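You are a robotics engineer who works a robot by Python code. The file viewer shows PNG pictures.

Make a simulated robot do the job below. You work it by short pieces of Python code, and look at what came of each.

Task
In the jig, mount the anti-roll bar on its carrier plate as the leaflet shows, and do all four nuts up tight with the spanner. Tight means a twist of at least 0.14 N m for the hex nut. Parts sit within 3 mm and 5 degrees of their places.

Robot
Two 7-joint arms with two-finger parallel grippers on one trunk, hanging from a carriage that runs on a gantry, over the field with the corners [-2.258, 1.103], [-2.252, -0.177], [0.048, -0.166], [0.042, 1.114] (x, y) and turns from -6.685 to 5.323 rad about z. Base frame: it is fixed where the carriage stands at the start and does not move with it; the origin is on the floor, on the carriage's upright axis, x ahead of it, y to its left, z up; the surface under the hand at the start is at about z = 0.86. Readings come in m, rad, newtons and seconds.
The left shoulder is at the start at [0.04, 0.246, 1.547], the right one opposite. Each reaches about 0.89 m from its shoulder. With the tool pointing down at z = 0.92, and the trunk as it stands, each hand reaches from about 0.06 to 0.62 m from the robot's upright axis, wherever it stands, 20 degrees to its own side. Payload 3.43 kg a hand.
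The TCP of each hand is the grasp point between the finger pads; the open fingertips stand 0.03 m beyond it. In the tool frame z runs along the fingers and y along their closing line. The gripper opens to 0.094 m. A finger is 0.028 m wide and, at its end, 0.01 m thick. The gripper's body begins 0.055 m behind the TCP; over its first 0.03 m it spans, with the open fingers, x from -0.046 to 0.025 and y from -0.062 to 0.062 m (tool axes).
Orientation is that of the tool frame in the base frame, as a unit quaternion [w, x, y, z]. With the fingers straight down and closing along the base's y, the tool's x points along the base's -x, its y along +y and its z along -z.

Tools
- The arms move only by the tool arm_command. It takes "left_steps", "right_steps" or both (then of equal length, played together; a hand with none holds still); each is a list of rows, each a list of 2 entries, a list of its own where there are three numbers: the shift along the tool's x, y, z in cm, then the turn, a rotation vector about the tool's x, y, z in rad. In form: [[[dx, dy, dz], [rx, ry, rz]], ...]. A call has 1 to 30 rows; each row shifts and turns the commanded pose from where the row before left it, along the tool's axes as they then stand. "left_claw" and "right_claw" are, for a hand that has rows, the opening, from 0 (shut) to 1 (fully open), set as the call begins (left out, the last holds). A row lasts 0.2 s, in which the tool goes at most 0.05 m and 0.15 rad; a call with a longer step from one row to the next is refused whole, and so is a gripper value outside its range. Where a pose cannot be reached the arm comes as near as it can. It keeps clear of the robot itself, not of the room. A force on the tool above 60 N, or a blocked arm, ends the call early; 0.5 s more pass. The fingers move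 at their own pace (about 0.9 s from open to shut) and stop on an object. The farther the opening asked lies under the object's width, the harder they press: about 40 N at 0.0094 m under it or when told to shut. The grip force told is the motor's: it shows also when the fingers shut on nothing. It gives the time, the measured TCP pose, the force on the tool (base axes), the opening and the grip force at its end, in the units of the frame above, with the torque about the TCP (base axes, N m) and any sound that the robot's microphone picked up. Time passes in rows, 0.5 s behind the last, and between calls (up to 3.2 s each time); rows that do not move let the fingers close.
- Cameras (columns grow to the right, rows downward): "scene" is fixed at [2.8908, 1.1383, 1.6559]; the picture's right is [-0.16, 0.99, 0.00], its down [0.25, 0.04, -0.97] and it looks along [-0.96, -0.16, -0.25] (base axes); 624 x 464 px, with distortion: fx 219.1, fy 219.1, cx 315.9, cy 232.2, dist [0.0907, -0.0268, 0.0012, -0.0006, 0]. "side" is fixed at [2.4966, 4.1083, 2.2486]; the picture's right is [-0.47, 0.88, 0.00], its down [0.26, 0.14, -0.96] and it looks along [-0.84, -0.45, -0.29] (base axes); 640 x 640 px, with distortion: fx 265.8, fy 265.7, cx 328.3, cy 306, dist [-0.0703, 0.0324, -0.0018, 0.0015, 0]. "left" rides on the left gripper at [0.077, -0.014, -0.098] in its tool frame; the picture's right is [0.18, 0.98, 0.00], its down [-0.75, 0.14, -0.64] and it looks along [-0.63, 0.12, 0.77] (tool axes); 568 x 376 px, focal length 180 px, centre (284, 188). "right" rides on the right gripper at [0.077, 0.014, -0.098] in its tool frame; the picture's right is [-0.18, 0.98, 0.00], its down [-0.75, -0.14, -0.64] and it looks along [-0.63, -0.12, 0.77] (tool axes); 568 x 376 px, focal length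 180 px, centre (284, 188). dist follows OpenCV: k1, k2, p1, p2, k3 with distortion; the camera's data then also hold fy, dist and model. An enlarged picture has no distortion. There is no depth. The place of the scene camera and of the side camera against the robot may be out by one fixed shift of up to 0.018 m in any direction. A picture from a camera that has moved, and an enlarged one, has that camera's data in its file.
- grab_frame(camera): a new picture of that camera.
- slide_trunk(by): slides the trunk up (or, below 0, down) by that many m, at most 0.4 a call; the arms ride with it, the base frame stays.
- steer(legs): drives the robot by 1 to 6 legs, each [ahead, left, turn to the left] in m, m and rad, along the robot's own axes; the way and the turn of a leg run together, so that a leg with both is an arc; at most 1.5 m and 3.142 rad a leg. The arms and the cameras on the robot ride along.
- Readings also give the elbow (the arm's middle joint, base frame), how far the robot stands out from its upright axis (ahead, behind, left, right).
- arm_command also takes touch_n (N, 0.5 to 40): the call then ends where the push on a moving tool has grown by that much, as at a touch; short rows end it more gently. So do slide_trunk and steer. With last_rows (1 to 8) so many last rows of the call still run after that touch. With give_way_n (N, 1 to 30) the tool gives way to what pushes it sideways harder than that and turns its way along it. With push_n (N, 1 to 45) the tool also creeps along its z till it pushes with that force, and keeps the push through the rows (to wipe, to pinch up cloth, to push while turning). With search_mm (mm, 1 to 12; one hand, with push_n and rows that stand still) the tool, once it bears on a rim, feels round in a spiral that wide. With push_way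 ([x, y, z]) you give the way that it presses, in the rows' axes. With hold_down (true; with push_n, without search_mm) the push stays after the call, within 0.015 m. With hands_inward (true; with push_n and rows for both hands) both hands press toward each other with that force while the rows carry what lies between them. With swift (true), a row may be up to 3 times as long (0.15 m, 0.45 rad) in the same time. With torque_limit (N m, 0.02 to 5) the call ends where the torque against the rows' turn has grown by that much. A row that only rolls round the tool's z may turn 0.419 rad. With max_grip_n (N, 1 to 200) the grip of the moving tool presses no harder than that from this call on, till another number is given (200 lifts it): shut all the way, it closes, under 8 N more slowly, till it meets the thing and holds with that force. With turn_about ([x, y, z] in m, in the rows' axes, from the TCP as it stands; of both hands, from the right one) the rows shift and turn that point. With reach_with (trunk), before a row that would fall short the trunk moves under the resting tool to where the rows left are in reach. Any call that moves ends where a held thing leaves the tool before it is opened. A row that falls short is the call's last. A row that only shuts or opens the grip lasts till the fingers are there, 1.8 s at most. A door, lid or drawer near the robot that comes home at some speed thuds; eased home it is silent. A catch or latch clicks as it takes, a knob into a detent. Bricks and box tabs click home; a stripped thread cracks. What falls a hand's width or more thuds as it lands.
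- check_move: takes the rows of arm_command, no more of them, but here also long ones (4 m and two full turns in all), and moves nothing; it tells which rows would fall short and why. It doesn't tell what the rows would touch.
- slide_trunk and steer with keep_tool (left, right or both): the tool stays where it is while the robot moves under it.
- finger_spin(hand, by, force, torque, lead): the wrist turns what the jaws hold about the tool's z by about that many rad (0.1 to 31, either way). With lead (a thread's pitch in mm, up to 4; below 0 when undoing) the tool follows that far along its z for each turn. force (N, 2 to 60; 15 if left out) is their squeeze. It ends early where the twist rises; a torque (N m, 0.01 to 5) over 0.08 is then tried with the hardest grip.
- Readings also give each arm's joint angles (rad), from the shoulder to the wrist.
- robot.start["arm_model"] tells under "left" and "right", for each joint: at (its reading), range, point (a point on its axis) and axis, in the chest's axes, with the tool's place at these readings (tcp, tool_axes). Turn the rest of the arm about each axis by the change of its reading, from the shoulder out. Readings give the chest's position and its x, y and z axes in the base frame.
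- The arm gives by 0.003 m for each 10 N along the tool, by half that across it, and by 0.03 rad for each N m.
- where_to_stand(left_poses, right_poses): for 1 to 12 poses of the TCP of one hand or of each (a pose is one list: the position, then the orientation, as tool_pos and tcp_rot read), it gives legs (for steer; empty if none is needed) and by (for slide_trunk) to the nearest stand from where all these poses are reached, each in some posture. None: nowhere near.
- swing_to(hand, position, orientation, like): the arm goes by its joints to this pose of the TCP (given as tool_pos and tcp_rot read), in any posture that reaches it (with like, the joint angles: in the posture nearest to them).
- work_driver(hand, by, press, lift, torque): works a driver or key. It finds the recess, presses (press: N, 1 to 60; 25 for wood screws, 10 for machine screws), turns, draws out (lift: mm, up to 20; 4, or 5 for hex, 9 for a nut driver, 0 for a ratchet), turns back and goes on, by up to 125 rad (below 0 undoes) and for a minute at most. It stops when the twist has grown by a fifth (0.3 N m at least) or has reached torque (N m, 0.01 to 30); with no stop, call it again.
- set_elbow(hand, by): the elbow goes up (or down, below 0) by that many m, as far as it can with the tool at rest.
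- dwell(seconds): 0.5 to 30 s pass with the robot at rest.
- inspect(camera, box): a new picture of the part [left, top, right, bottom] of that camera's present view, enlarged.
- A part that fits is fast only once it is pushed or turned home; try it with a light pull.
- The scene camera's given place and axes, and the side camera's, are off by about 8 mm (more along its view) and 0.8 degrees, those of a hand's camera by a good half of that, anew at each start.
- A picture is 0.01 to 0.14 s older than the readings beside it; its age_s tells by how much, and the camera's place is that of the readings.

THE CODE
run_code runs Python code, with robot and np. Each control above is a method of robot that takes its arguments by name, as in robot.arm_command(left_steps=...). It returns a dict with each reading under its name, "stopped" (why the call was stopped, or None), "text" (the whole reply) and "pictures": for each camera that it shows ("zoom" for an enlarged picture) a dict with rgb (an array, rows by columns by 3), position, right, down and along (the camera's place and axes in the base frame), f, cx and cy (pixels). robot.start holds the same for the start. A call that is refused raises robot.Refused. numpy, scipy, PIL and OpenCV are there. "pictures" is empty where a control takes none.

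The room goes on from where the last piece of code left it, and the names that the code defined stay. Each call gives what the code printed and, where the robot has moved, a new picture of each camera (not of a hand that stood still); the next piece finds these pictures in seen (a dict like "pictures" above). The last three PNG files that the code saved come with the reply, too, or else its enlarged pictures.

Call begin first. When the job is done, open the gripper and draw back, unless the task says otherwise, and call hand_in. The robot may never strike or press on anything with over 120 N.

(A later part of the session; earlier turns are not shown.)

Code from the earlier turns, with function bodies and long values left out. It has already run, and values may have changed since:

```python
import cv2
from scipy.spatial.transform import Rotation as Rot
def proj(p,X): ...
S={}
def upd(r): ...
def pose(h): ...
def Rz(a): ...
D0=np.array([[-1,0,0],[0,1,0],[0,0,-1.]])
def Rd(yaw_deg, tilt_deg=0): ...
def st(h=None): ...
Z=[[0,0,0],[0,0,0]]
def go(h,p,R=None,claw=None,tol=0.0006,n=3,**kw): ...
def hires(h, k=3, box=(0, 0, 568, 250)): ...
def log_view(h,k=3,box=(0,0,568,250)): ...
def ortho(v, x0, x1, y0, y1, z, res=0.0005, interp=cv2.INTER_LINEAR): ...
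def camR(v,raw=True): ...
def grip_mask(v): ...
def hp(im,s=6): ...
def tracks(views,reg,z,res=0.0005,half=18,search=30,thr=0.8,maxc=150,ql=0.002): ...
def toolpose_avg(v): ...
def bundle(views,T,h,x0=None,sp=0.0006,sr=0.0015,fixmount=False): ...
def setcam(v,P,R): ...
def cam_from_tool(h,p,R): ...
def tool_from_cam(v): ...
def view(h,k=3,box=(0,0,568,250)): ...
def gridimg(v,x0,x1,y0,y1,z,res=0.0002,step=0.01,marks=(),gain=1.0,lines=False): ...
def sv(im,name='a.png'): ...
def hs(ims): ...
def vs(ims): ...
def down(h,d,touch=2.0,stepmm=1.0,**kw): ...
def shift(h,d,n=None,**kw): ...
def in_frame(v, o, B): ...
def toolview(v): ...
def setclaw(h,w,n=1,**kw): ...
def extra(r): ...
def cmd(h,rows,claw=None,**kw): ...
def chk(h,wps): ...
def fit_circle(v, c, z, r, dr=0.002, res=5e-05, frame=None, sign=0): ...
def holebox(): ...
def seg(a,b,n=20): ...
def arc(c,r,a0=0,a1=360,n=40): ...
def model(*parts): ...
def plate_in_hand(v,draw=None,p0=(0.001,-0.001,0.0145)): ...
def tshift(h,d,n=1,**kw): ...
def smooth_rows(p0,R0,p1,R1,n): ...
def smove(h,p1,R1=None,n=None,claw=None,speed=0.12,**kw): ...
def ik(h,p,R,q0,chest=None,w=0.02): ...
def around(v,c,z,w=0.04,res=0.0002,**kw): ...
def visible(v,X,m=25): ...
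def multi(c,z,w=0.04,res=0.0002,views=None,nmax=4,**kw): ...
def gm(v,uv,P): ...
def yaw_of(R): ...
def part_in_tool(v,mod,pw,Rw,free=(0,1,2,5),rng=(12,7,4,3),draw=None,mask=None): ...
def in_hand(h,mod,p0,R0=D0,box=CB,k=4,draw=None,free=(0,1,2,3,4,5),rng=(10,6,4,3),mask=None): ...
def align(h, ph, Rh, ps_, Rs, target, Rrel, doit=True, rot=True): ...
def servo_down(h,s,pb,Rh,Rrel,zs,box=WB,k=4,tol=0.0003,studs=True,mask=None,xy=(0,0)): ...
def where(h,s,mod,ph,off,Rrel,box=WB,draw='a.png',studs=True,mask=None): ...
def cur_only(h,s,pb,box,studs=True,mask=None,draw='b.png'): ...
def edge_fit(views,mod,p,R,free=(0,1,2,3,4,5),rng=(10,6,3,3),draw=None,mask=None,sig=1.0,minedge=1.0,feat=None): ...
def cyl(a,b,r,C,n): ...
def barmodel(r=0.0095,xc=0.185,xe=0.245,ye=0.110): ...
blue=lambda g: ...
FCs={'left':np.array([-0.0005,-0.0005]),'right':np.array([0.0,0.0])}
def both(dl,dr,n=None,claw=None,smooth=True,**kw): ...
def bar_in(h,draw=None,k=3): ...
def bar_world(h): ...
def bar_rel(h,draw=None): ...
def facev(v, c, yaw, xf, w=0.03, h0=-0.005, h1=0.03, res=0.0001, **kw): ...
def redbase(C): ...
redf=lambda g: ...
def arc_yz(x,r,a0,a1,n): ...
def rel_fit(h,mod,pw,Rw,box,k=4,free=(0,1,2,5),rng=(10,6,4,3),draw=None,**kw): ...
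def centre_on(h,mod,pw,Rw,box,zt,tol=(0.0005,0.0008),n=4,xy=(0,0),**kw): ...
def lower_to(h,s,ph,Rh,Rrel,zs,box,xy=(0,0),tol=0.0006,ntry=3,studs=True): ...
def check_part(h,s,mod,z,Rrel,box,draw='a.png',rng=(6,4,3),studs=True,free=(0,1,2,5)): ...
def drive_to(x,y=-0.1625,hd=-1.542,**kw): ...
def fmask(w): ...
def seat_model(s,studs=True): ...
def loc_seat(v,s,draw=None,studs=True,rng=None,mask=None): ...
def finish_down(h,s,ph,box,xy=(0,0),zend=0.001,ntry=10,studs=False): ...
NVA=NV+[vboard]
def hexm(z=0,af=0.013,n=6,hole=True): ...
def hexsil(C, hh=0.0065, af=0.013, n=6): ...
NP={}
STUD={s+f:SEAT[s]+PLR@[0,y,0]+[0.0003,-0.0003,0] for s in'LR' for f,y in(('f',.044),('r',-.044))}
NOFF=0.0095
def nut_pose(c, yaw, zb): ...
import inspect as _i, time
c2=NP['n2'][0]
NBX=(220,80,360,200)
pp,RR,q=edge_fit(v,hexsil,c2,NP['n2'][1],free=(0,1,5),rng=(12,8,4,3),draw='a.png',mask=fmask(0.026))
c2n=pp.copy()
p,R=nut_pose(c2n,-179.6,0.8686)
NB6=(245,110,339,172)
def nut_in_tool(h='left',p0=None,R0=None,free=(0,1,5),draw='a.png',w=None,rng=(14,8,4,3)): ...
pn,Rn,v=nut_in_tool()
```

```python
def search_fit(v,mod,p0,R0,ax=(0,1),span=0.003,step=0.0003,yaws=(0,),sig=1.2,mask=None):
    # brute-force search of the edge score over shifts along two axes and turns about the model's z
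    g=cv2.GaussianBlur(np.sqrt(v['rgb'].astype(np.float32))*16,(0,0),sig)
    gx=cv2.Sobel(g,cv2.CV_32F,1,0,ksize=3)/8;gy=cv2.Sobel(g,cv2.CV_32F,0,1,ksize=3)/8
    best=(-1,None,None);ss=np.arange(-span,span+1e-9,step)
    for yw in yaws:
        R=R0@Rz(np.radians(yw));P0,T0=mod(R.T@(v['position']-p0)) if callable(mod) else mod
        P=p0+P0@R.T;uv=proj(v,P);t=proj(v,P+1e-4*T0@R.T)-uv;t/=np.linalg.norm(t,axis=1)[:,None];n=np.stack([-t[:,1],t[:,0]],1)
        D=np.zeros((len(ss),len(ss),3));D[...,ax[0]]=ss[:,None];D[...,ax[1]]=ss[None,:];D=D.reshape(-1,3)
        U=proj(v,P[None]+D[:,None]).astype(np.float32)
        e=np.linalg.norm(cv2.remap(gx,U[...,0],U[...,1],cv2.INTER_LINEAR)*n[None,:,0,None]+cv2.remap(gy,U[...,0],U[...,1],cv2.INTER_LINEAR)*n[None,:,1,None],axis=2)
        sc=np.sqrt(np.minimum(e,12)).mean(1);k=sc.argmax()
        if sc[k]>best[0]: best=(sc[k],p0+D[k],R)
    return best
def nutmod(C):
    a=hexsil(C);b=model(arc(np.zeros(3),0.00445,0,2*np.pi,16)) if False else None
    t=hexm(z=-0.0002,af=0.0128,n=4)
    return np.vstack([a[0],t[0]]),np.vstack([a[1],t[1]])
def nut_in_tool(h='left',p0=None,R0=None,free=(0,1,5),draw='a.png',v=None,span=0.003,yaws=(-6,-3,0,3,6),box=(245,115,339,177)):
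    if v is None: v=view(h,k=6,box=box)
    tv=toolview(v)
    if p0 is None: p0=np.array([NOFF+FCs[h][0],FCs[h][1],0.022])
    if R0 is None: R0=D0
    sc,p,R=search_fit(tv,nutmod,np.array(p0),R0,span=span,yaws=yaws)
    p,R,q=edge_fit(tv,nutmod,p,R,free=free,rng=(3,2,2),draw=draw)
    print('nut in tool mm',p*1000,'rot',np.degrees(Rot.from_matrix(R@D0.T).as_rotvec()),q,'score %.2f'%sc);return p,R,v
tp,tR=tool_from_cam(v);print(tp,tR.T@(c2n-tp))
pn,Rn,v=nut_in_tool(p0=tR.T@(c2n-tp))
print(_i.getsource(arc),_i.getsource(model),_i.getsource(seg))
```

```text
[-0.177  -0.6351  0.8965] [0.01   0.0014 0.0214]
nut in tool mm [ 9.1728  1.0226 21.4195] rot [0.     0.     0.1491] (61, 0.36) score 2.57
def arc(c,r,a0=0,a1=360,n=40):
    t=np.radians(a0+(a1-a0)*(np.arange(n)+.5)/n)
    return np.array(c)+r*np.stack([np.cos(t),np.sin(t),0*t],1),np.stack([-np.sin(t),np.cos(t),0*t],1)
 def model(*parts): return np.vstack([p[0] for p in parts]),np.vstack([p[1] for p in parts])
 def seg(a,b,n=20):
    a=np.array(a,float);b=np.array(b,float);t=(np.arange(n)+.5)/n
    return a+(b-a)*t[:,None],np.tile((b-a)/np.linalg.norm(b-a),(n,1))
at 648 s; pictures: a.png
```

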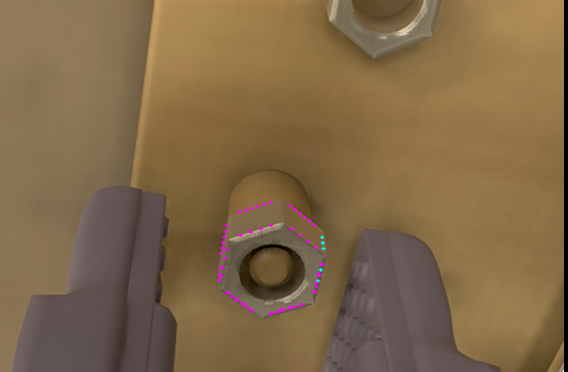

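```python
tshift('left',[0,0.0015,-0.0007]);st('left')
tp,tR=pose('left')
pn,Rn,v=nut_in_tool(p0=[0.009,-0.0005,0.0222],draw='b.png')
if abs(pn[1]+0.0005)<0.0011:
    r=setclaw('left',0.0,n=3,max_grip_n=15);st('left')
    pn,Rn,v=nut_in_tool(p0=pn)
```

```text
left p [-0.1767 -0.6373  0.8969] yaw -180.00 z [-0.004 -0.002 -1.   ] F [-0.2, 0.5, 0.0] M [0.01, 0.0, 0.0] open 0.0257 grip 0.0
  t 648.9 stopped None
nut in tool mm [ 8.5836 -0.8589 22.2   ] rot [ 0.      0.     -0.1614] (54, 0.26) score 2.58
left p [-0.1769 -0.6372  0.8971] yaw -180.00 z [-0.004 -0.002 -1.   ] F [0.1, 0.1, 0.2] M [0.01, 0.01, 0.04] open 0.0128 grip 12.5
  t 651.1 stopped None
nut in tool mm [ 8.6438  0.146  22.2   ] rot [0.     0.     0.5189] (35, 0.44) score 2.77
at 651 s; pictures: scene, left, side, b.png, a.png
```

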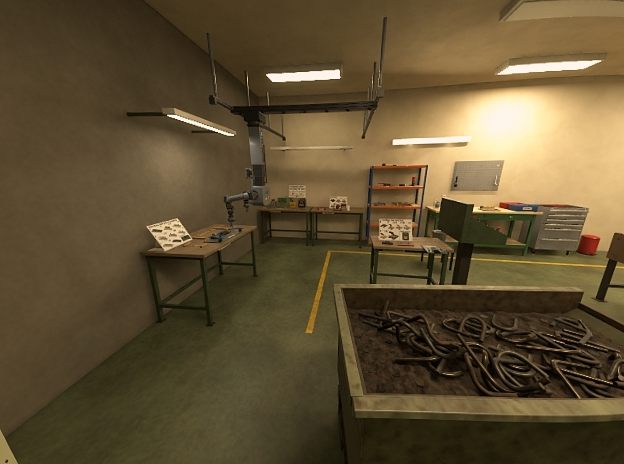

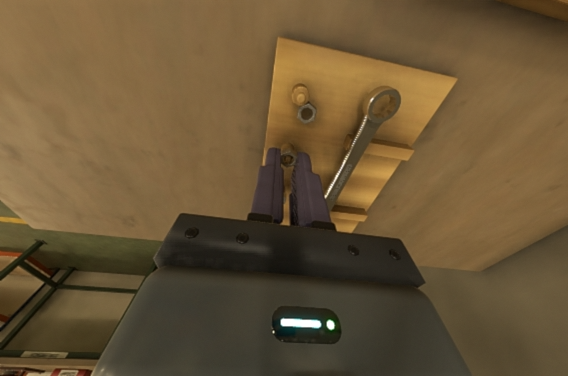

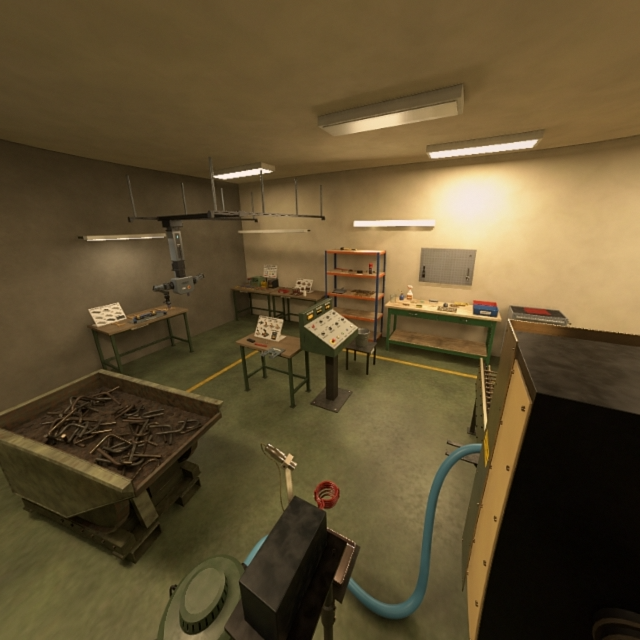

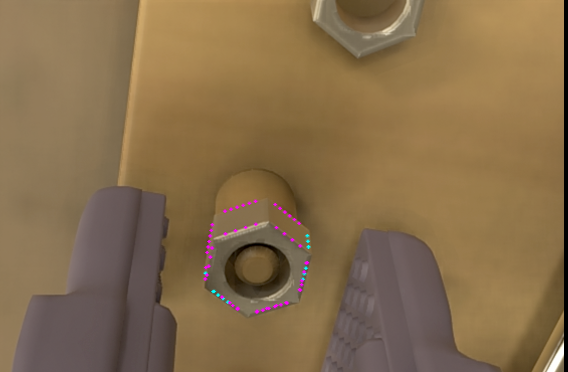

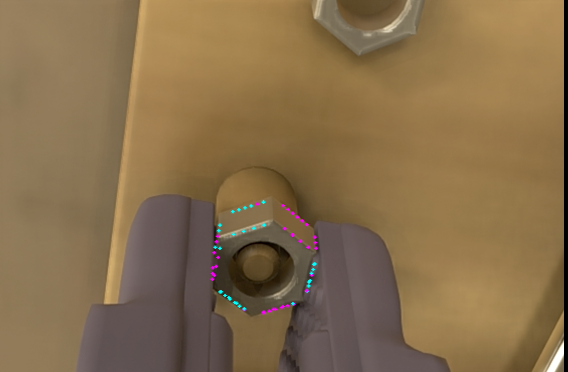

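```python
r=down('left',-0.012,touch=4,stepmm=1.5);st('left')
r=shift('left',[0,0,0.06],n=4);st('left')
def nutmod(C):
    a=hexsil(C);t=hexm(z=-0.0002,af=0.0128,n=4);b=arc([0,0,-0.0002],0.0042,n=24)
    return model(a,t,b)
pn,Rn,v=nut_in_tool(p0=[0.0086,0,0.0222],span=0.0015,yaws=(0,))
sv(cv2.resize(v['rgb'][100:372,150:400],None,fx=3,fy=3,interpolation=cv2.INTER_CUBIC),'b.png')
```

```text
left p [-0.1768 -0.637   0.9087] yaw -180.00 z [-0.004 -0.002 -1.   ] F [0.4, 0.0, -0.5] M [0.0, 0.01, 0.01] open 0.0127 grip 13.0
  t 653.1 stopped None
left p [-0.1786 -0.6369  0.9685] yaw -180.00 z [-0.004 -0.004 -1.   ] F [0.5, 0.1, -0.4] M [0.02, -0.01, 0.05] open 0.0127 grip 13.5
  t 654.3 stopped None
nut in tool mm [ 8.7029  0.0272 22.2   ] rot [ 0.      0.     -1.1182] (58, 0.75) score 2.78
at 654 s; pictures: scene, left, side, a.png, b.png
```

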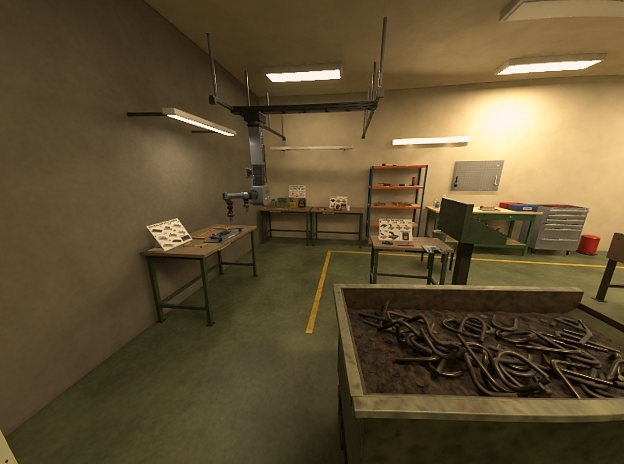

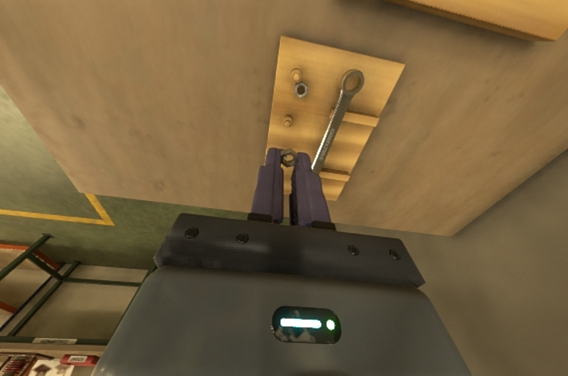

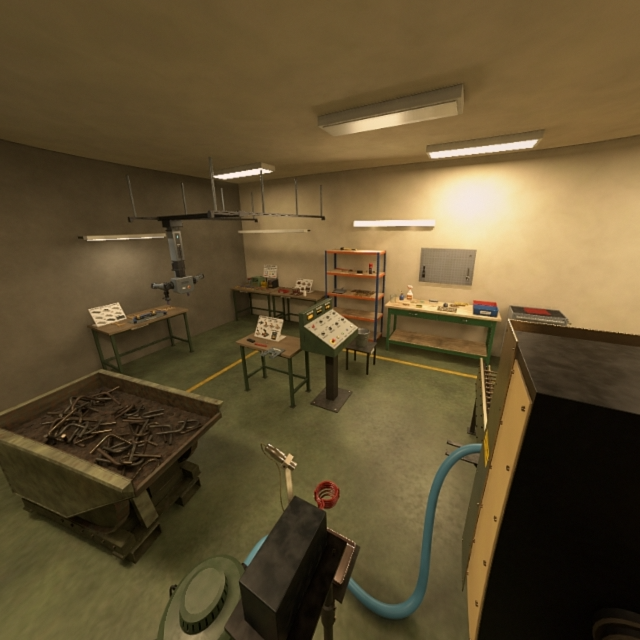

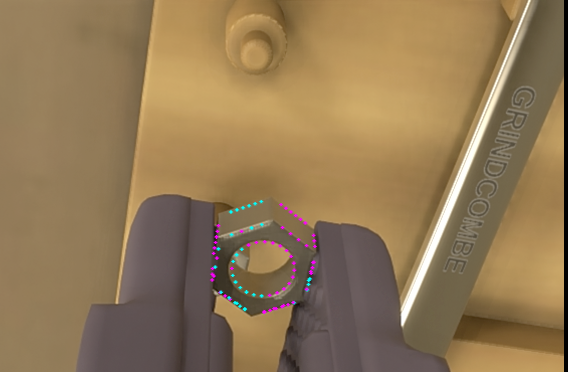

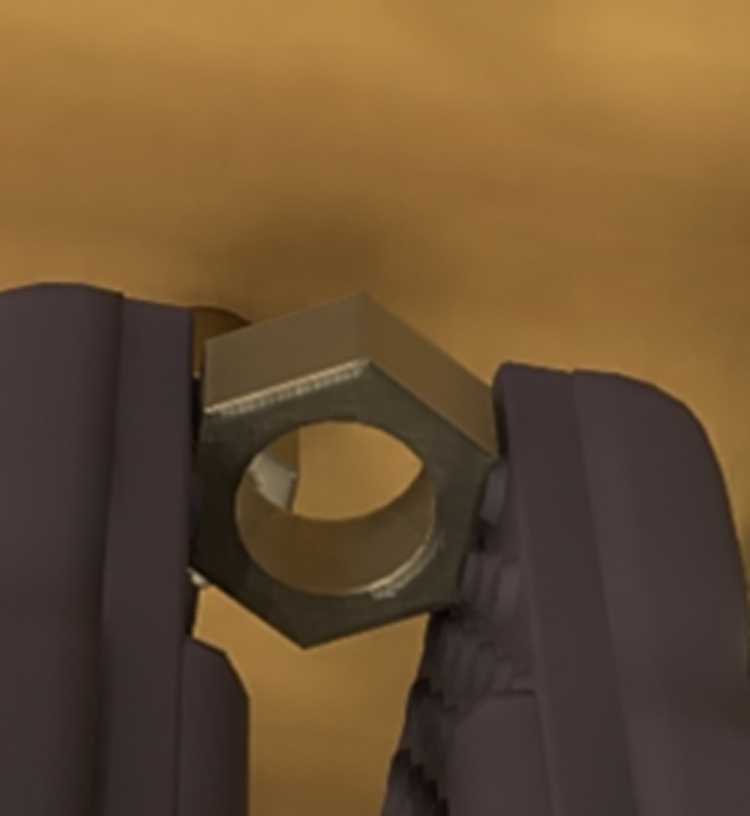

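```python
NT=np.array([0.00875,-0.0001,0.0287])   # middle of the nut's bottom face in the tool frame
ZST=0.8853+0.0138
def npose(c,yaw,zb,nt=None):
    nt=NT if nt is None else nt
    R=Rd(yaw);return np.array([c[0],c[1],zb])-R@nt,R
c=STUD['Rf']
p0,R0=pose('left')
p,R=npose(c,-225,ZST+0.022)
print(chk('left',[(p0+[0,0,0.05],R0),(p+[0,0,0.07],R),(p,R),npose(c,-210,ZST),npose(c,-270,ZST),npose(c,-330,ZST-0.01)])[:400])
r=smove('left',p0+[0,0,0.05],R0)
r=smove('left',p+[0,0,0.07],R,speed=0.15)
r=smove('left',p,R);st('left')
SB=(225,80,350,180)
v=view('left',k=6,box=SB)
stm=model(arc([0,0,0],0.00305,n=24))
ps,Rs,q=edge_fit(v,stm,[c[0],c[1],ZST],np.eye(3),free=(0,1),rng=(8,5,3,3),draw='a.png');print(ps,q,ps-[c[0],c[1],ZST])
tp,tR=tool_from_cam(v);print('stud in tool',tR.T@(ps-tp))
```

```text
every row is in reach
left p [ 0.1609 -0.482   0.95  ] yaw 135.08 z [-0.0008 -0.0018 -1.    ] F [-0.7, 0.4, 0.3] M [0.0, 0.02, 0.02] open 0.0127 grip 13.0
  t 661.9 stopped None
[ 0.1711 -0.4862  0.8991] (24, 0.29) [ 0.0007 -0.0001  0.    ]
stud in tool [ 0.0103 -0.0034  0.0505]
at 662 s; pictures: scene, left, side, a.png
```

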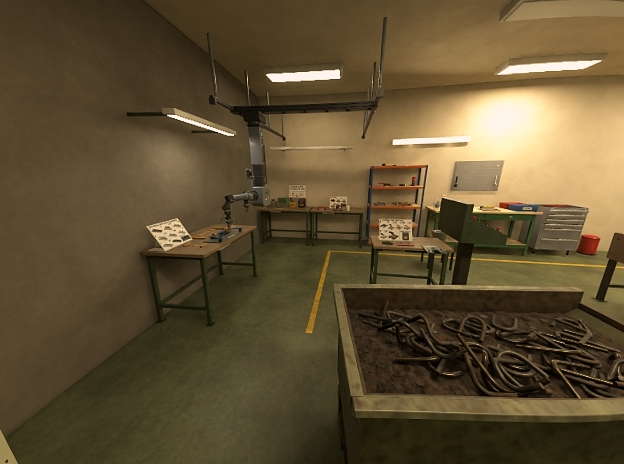

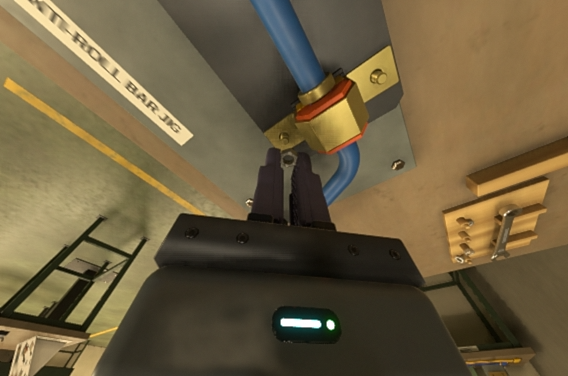

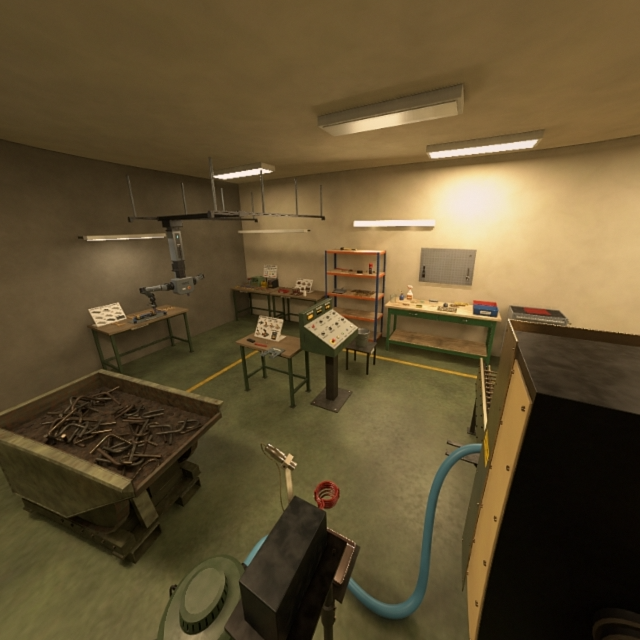

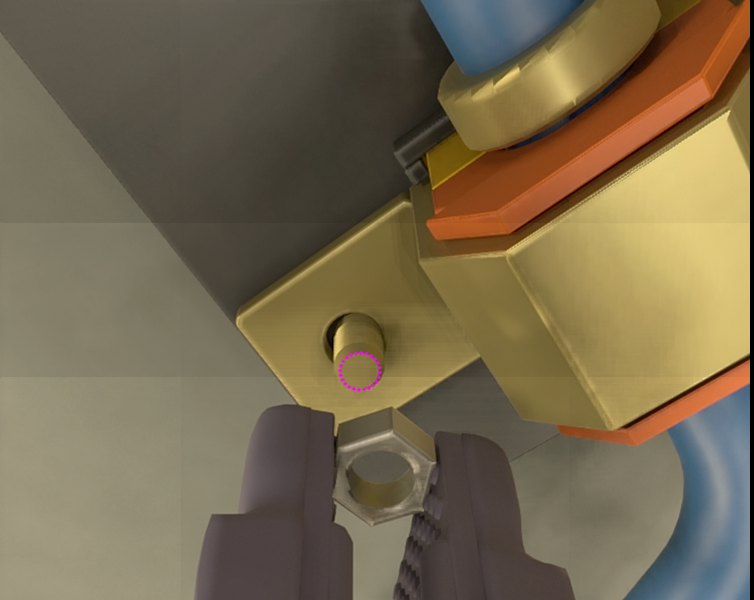

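```python
def stud_in_tool(c,draw='a.png',h='left',mask=None):
    v=view(h,k=6,box=(240,110,334,172))
    sc,p,R=search_fit(v,stm,np.array([c[0],c[1],ZST]),np.eye(3),span=0.0012,step=0.0002)
    ps,Rs,q=edge_fit(v,stm,p,np.eye(3),free=(0,1),rng=(3,3,2),draw=draw,mask=mask)
    tp,tR=tool_from_cam(v);s=tR.T@(ps-tp)
    # where the nut's axis would meet the stud's top on going straight down
    nb=tp+tR@NT;print('stud',ps,q,'in tool mm',s*1000,'nut minus stud mm',(nb-ps)*1000);return ps,nb-ps,v
p,R=npose(ps,-225,ZST+0.016)
r=go('left',p,R);st('left')
ps,d,v=stud_in_tool(ps)
```

```text
left p [ 0.1656 -0.4805  0.9444] yaw 134.82 z [ 0.0078  0.0032 -1.    ] F [-0.2, 0.2, -0.2] M [0.03, -0.01, 0.0] open 0.0127 grip 13.1
  t 664.4 stopped None
stud [ 0.1712 -0.486   0.8991] (16, 0.26) in tool mm [ 8.6002  0.5229 44.9875] nut minus stud mm [ 0.4238  0.2857 16.2921]
at 664 s; pictures: scene, left, side, a.png
```

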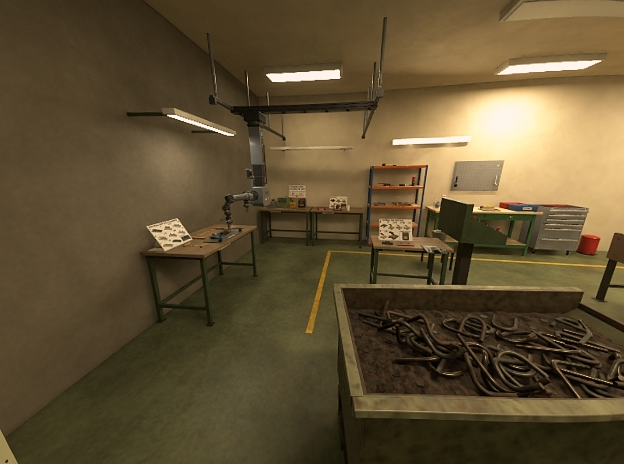

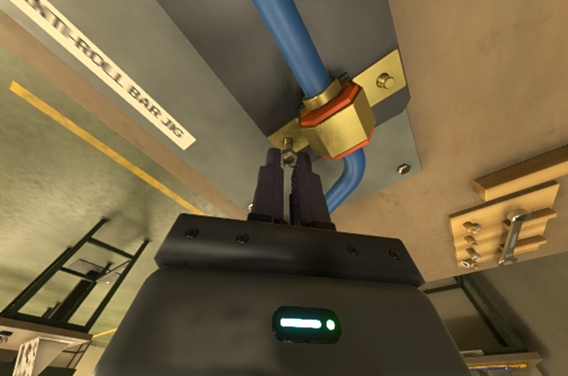

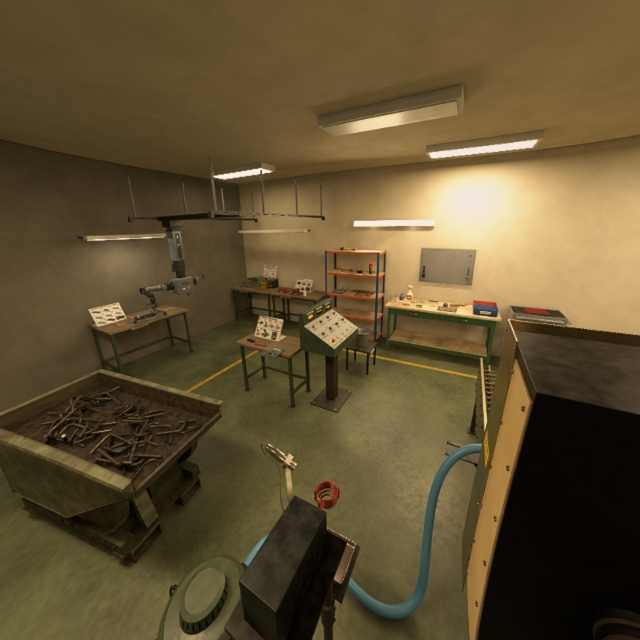

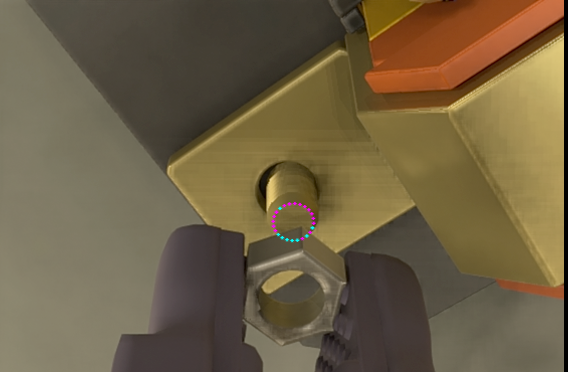

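```python
def mf(h='left',t=1.0):
    r=upd(robot.dwell(seconds=t));F=np.array(S[h+'_mean force']);return F
def nb(h='left'):
    p,R=pose(h);return p+R@NT
F0=mf();print(F0,[k for k in S if 'mean' in k])
r=shift('left',[-0.0004,-0.0003,-0.013],n=4);st('left');print((nb()-ps)*1000)
r=down('left',0.007,touch=2,stepmm=0.5);st('left');print((nb()-ps)*1000)
print(mf())
v=view('left',k=6,box=(240,110,334,172));sv(cv2.resize(v['rgb'],None,fx=2,fy=2,interpolation=cv2.INTER_CUBIC),'a.png')
tp,tR=tool_from_cam(v);print((tp+tR@NT-ps)*1000)
```

```text
[-0.06 -0.17 -0.16] ['left_mean force', 'right_mean force']
left p [ 0.1642 -0.4801  0.9303] yaw 134.82 z [ 0.0078  0.0032 -1.    ] F [0.3, -0.2, 0.8] M [0.0, 0.02, 0.02] open 0.0127 grip 13.6
  t 666.4 stopped None
[-0.5557 -0.1557  2.5301]
   >> stopped in row 14 (left hand): the force on the tool changed by as much as was asked; the commanded pose now lies on the row's line, as far along as the tool got
left p [ 0.1656 -0.4803  0.9248] yaw 134.82 z [ 0.0078  0.0032 -1.    ] F [0.9, -0.3, 0.3] M [0.01, -0.01, -0.03] open 0.0127 grip 12.8
  t 669.7 stopped stopped in row 14 (left hand): the force on the tool changed by as much as was asked; the commanded pose now lies on the row's line, as far along as the tool got
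[ 0.8443 -0.3557 -2.9699]
[-0.13  0.28  0.55]
[ 0.1093 -0.2523 -2.3413]
at 671 s; pictures: scene, left, side, a.png
```

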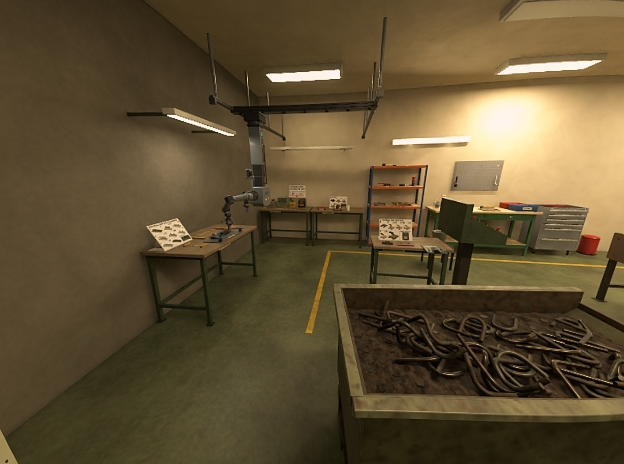

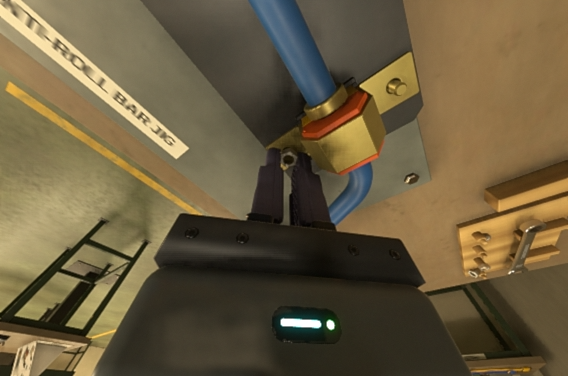

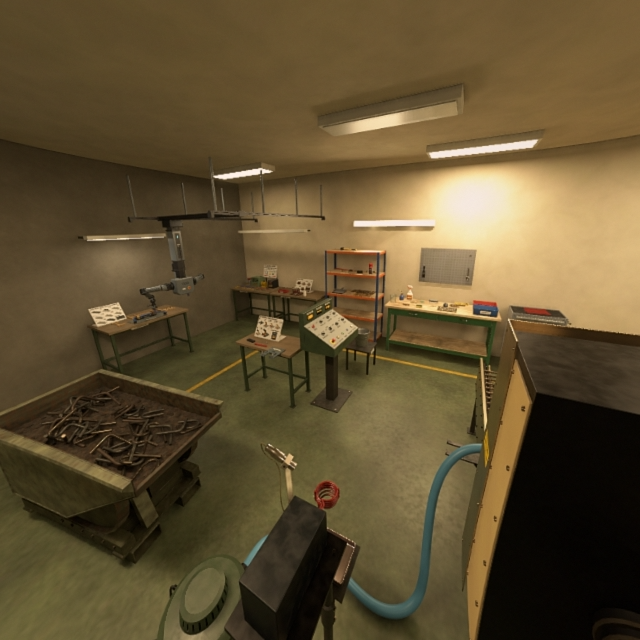

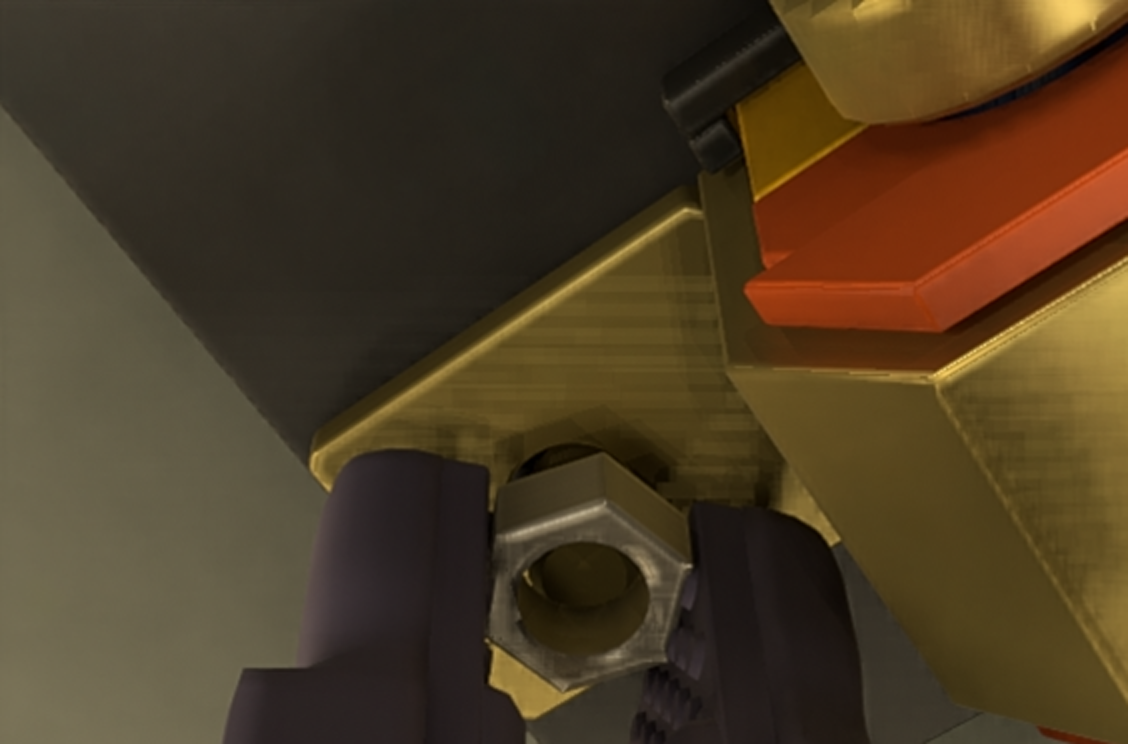

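```python
def yawn(h='left'):
    R=pose(h)[1];return np.degrees(np.arctan2(-R[0,1],R[1,1]))
def turn(deg,h='left',dz=0.0,per=0.13,about=None,tail=0,claw=None,d=(0,0),**kw):
    # deg>0: clockwise seen from above (about the tool's +z), round the nut's axis
    a=np.radians(deg);n=max(1,int(np.ceil(abs(a)/per)));ab=NT if about is None else about
    rows=[]
    for i in range(n):
        dd=Rz(-a/n*i)@np.array([d[0],d[1],dz])*100/n
        rows.append([[float(x) for x in dd],[0,0,float(a/n)]])
    return cmd(h,rows+[Z]*tail,claw,turn_about=[float(x) for x in ab],**kw)
def rep(tag=''):
    print(tag,'nut-stud mm',np.round((nb()-ps)*1000,1),'yaw %.1f'%yawn(),'F',S['left_ft_force'],'mean',S.get('left_mean force'),'M',S['left_moment'],'open',S['left_opening'],'grip',S['left_grip_force'])
r=turn(38,push_n=2.5,tail=2);rep()
r=turn(37,push_n=2.5,tail=2);rep()
print(r['text'])
v=view('left',k=6,box=(240,110,334,172));sv(cv2.resize(v['rgb'],None,fx=2,fy=2,interpolation=cv2.INTER_CUBIC),'a.png')
tp,tR=tool_from_cam(v);print((tp+tR@NT-ps)*1000)
```

```text
nut-stud mm [ 0.9 -1.9 -2.1] yaw 96.8 F [0.3, -0.8, 2.8] mean [-0.82, 0.13, 1.92] M [-0.03, -0.02, 0.04] open 0.0127 grip 12.8
 nut-stud mm [ 0.8 -1.5 -2.1] yaw 59.7 F [-1.3, -0.7, 3.6] mean [-1.16, -0.01, 3.14] M [-0.02, 0.05, 0.01] open 0.0127 grip 12.6
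time: 674.1
left_tool_pos: [0.1764, -0.4799, 0.9257]
left_tcp_rot: [0.0, -0.498, 0.867, 0.001]
left_ft_force: [-1.3, -0.7, 3.6]
left_mean force: [-1.16, -0.01, 3.14]
left_moment: [-0.02, 0.05, 0.01]
left_opening: 0.0127
left_grip_force: 12.6
left_joint angles: [1.576, 1.253, -2.169, 2.068, -1.035, -0.269, -1.382]
left_elbow: [0.3583, -0.3156, 1.3362]
right_tool_pos: [-0.548, -0.5559, 1.0612]
right_tcp_rot: [-0.001, 0.426, 0.905, 0.001]
right_ft_force: [0.1, -0.4, -0.2]
right_mean force: [0.01, 0.34, -0.14]
right_moment: [0.0, 0.03, 0.0]
right_opening: 0.0139
right_grip_force: 0.1
right_joint angles: [1.82, 1.183, -1.969, 2.103, -1.382, -0.002, 1.806]
right_elbow: [-0.751, -0.3629, 1.3815]
left joints allow a turn about the tool's z of: [1.571, -4.363]
trunk travel left (down, up): [-0.508, 0.273]
robot x, y, heading: [-0.2075, -0.1595, -1.55]
stands out: [0.446, 0.094, 0.638, 0.625]
chest position: [-0.2083, -0.1576, 1.3556]
chest axes: [[0.0247, -0.9997, 0.0001], [0.9997, 0.0247, -0.0001], [0.0001, 0.0001, 1.0]]
[ 0.5813 -0.8319 -2.0505]
at 674 s; pictures: scene, left, side, a.png
```

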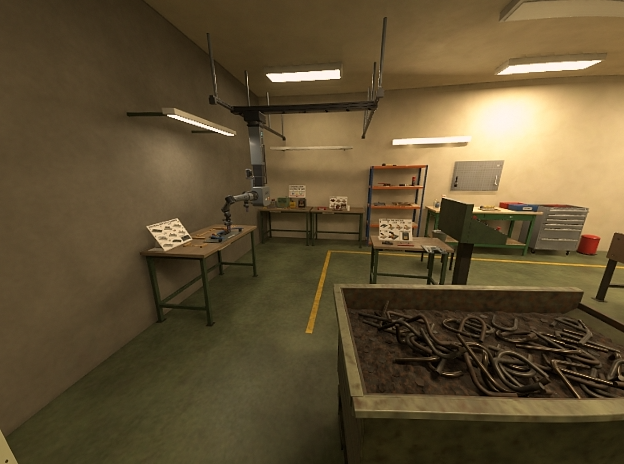

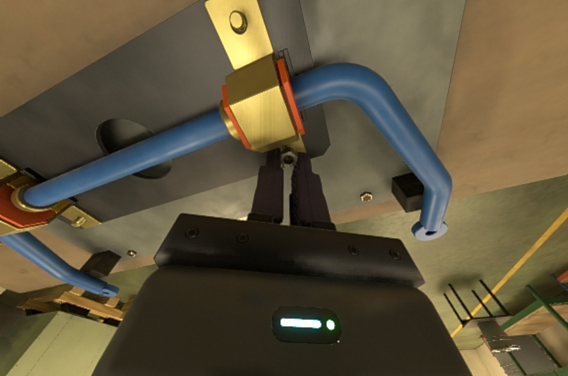

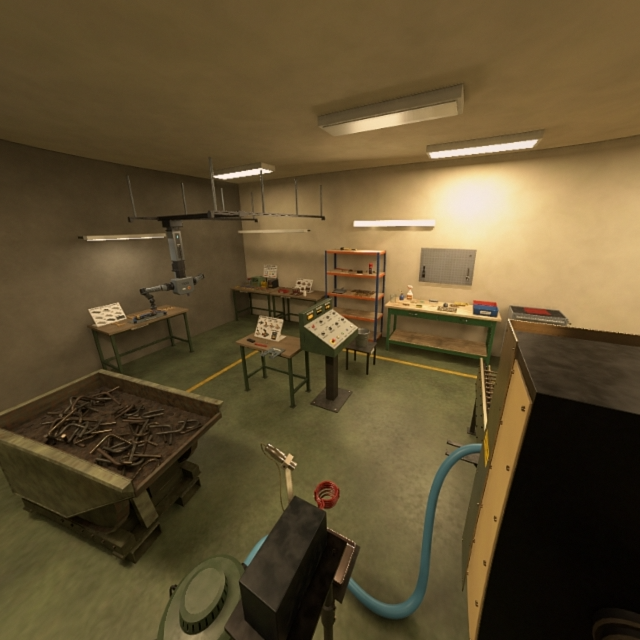

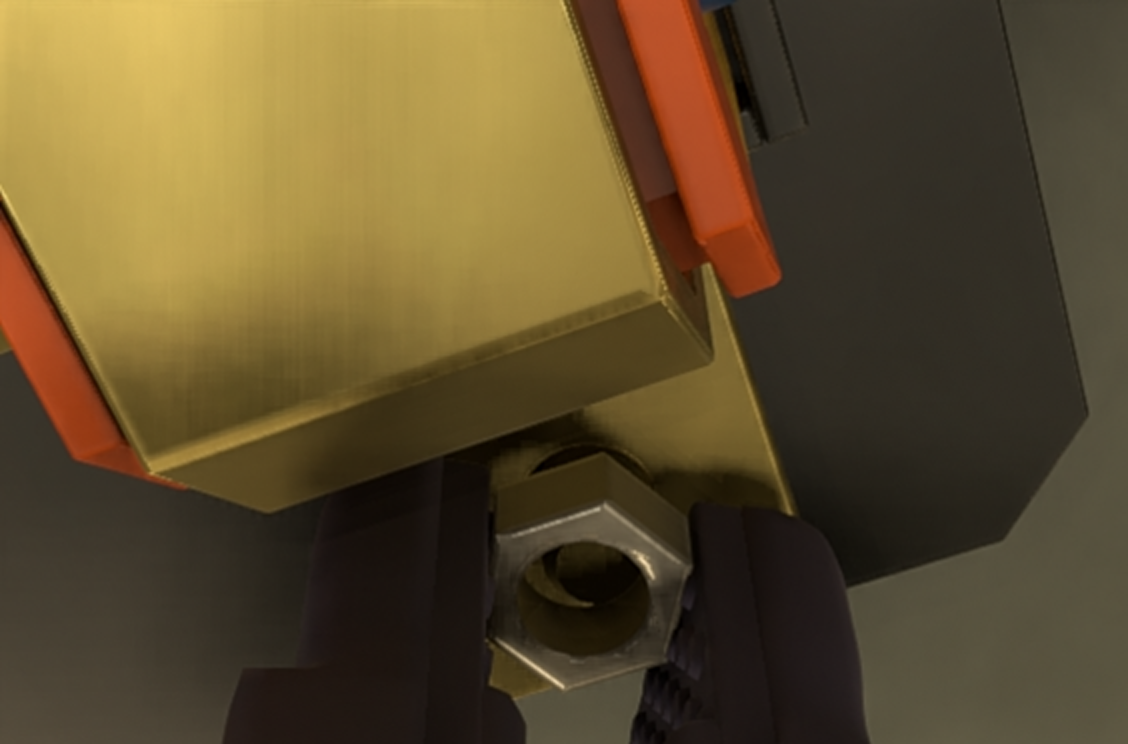

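```python
r=cmd('left',[[[float(t) for t in pose('left')[1].T@np.array([-0.0005,0.0,0.0006])*100],[0,0,0]],Z,Z,Z]);rep()
for i in range(3):
    r=cmd('left',[[[0,0,-0.05],[0,0,0]],Z,Z,Z,Z]);rep()
    if S['left_mean force'][2]<-1.5: break
```

```text
nut-stud mm [ 0.4 -1.3 -1.6] yaw 60.0 F [0.7, 0.7, 0.2] mean [0.04, 0.32, -0.29] M [-0.02, 0.02, 0.04] open 0.0127 grip 13.2
 nut-stud mm [ 0.4 -1.3 -1.6] yaw 60.0 F [0.8, -0.4, -0.3] mean [0.39, -0.15, -0.1] M [0.0, -0.01, -0.01] open 0.0127 grip 13.2
 nut-stud mm [ 0.4 -1.3 -1.6] yaw 60.0 F [0.1, -0.3, -1.0] mean [0.21, 0.25, -0.28] M [0.01, -0.02, -0.06] open 0.0127 grip 13.0
 nut-stud mm [ 0.4 -1.3 -1.6] yaw 60.0 F [0.7, -0.2, 0.2] mean [-0.08, -0.01, -0.03] M [0.0, 0.01, 0.01] open 0.0127 grip 12.9
at 678 s; pictures: scene, side
```

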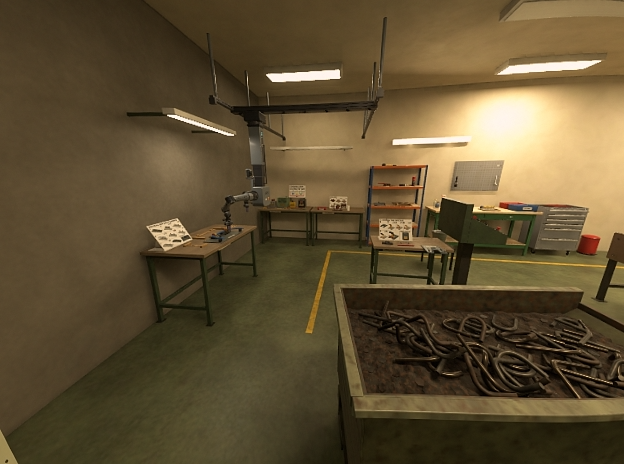

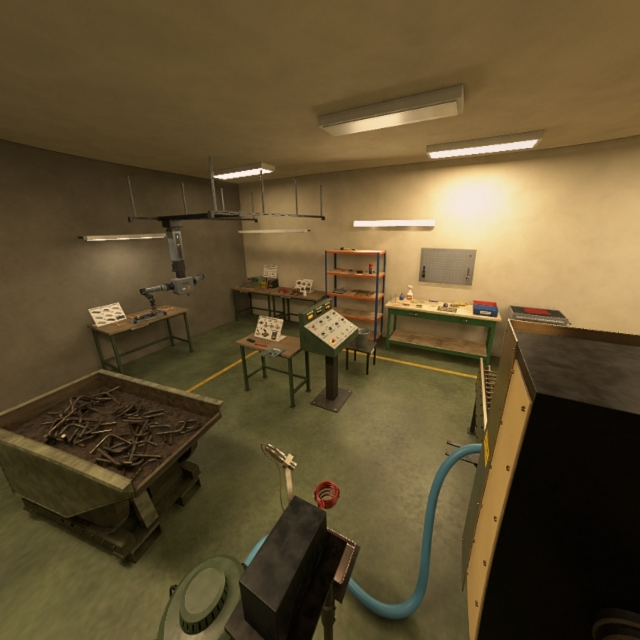

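```python
r=down('left',-0.002,touch=2,stepmm=0.4);rep();print(mf());rep()
v=view('left',k=6,box=(240,110,334,172));sv(cv2.resize(v['rgb'],None,fx=2,fy=2,interpolation=cv2.INTER_CUBIC),'a.png')
tp,tR=tool_from_cam(v);print((tp+tR@NT-ps)*1000)
```

```text
nut-stud mm [ 1.4 -0.1  1. ] yaw 60.2 F [-1.2, -0.5, 0.4] mean [-0.08, -0.01, -0.03] M [0.01, -0.01, -0.01] open 0.0127 grip 12.6
[ 0.18 -0.14 -0.25]
 nut-stud mm [ 1.1 -0.3  0.9] yaw 60.0 F [-0.4, -0.8, -1.0] mean [0.18, -0.14, -0.25] M [0.0, 0.02, 0.0] open 0.0127 grip 12.4
[0.6601 0.1683 1.598 ]
at 681 s; pictures: scene, left, side, a.png
```

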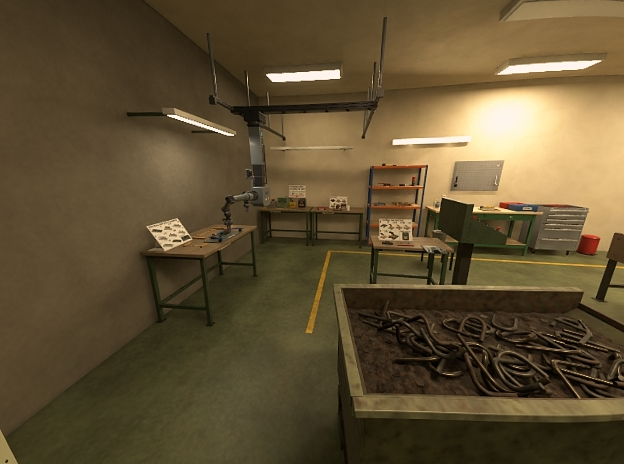

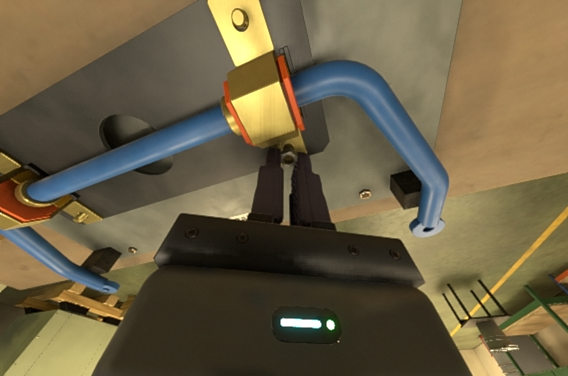

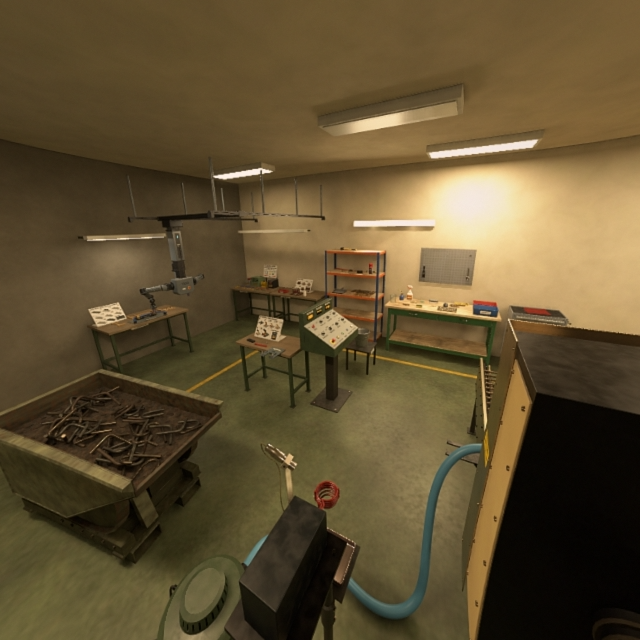

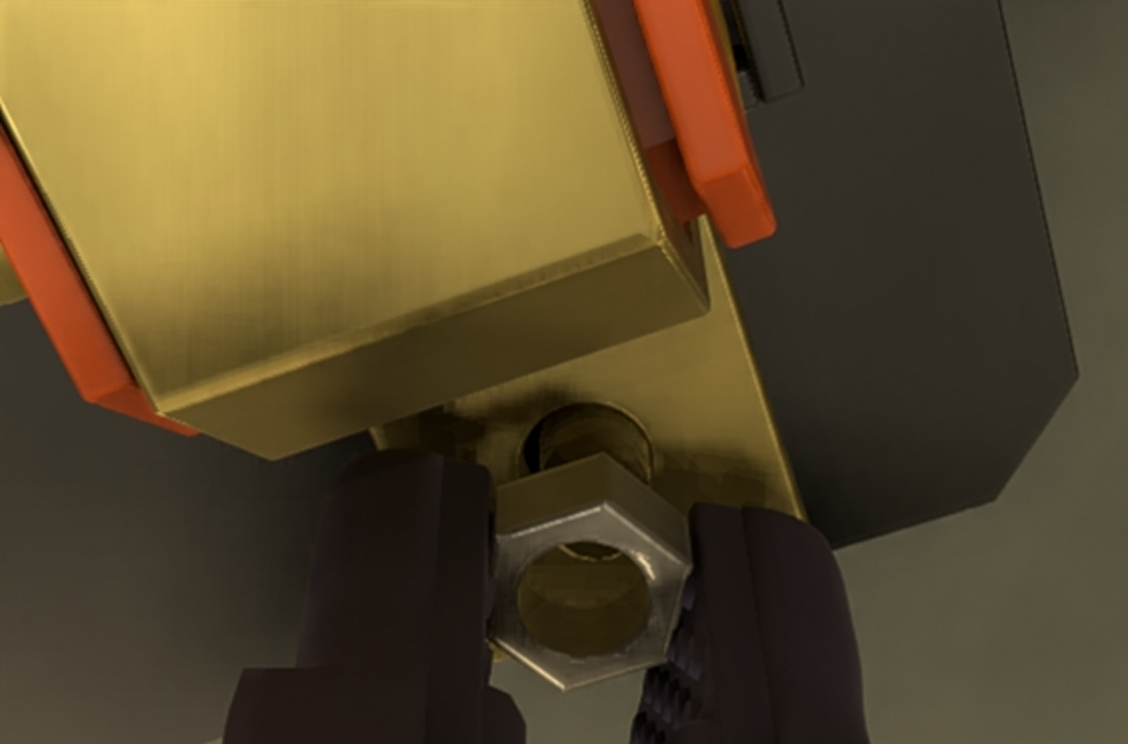

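```python
r=shift('left',[-0.0006,-0.0002,0],n=1)
r=down('left',0.006,touch=2,stepmm=0.5);rep();print(mf());rep()
def look(name='a.png',fit=True,yaws=(-9,-6,-3,0,3,6,9),z=None):
    v=view('left',k=6,box=(240,115,334,177));tp,tR=tool_from_cam(v)
    print('  hand: nut point - stud mm',np.round((tp+tR@NT-ps)*1000,2))
    sv(cv2.resize((255*(v['rgb']/255.)**0.65).astype(np.uint8),None,fx=1.6,fy=1.6,interpolation=cv2.INTER_CUBIC),name);return v
v=look('a.png')
if r['stopped']:
    r=cmd('left',[Z,Z],claw=0.020/0.094);rep('open')
    v=look('b.png')
    r=turn(-60,tail=1);rep('back')
    v=look('c.png')
```

```text
>> stopped in row 11 (left hand): the force on the tool changed by as much as was asked; the commanded pose now lies on the row's line, as far along as the tool got
 nut-stud mm [-0.4 -1.2 -3. ] yaw 60.0 F [-0.3, 0.5, -0.2] mean [0.18, -0.14, -0.25] M [-0.03, 0.01, 0.01] open 0.0127 grip 12.9
[0.36 0.02 0.33]
 nut-stud mm [-0.4 -1.3 -2.9] yaw 60.0 F [0.8, 0.5, 0.7] mean [0.36, 0.02, 0.33] M [-0.01, -0.03, 0.02] open 0.0127 grip 12.8
  hand: nut point - stud mm [-0.94 -0.32 -2.19]
open nut-stud mm [-0.5 -1.4 -2.9] yaw 60.0 F [-0.2, 0.1, 0.0] mean [0.0, 0.03, 0.26] M [-0.03, 0.01, 0.03] open 0.0196 grip 0.0
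  hand: nut point - stud mm [-1.03 -0.35 -2.21]
back nut-stud mm [-0.8 -1.1 -2.7] yaw 120.1 F [0.1, -0.6, -0.1] mean [0.0, 0.03, 0.26] M [0.03, -0.02, 0.02] open 0.0196 grip 0.0
  hand: nut point - stud mm [-0.36 -1.18 -3.03]
at 688 s; pictures: scene, left, side, a.png, b.png, c.png
```

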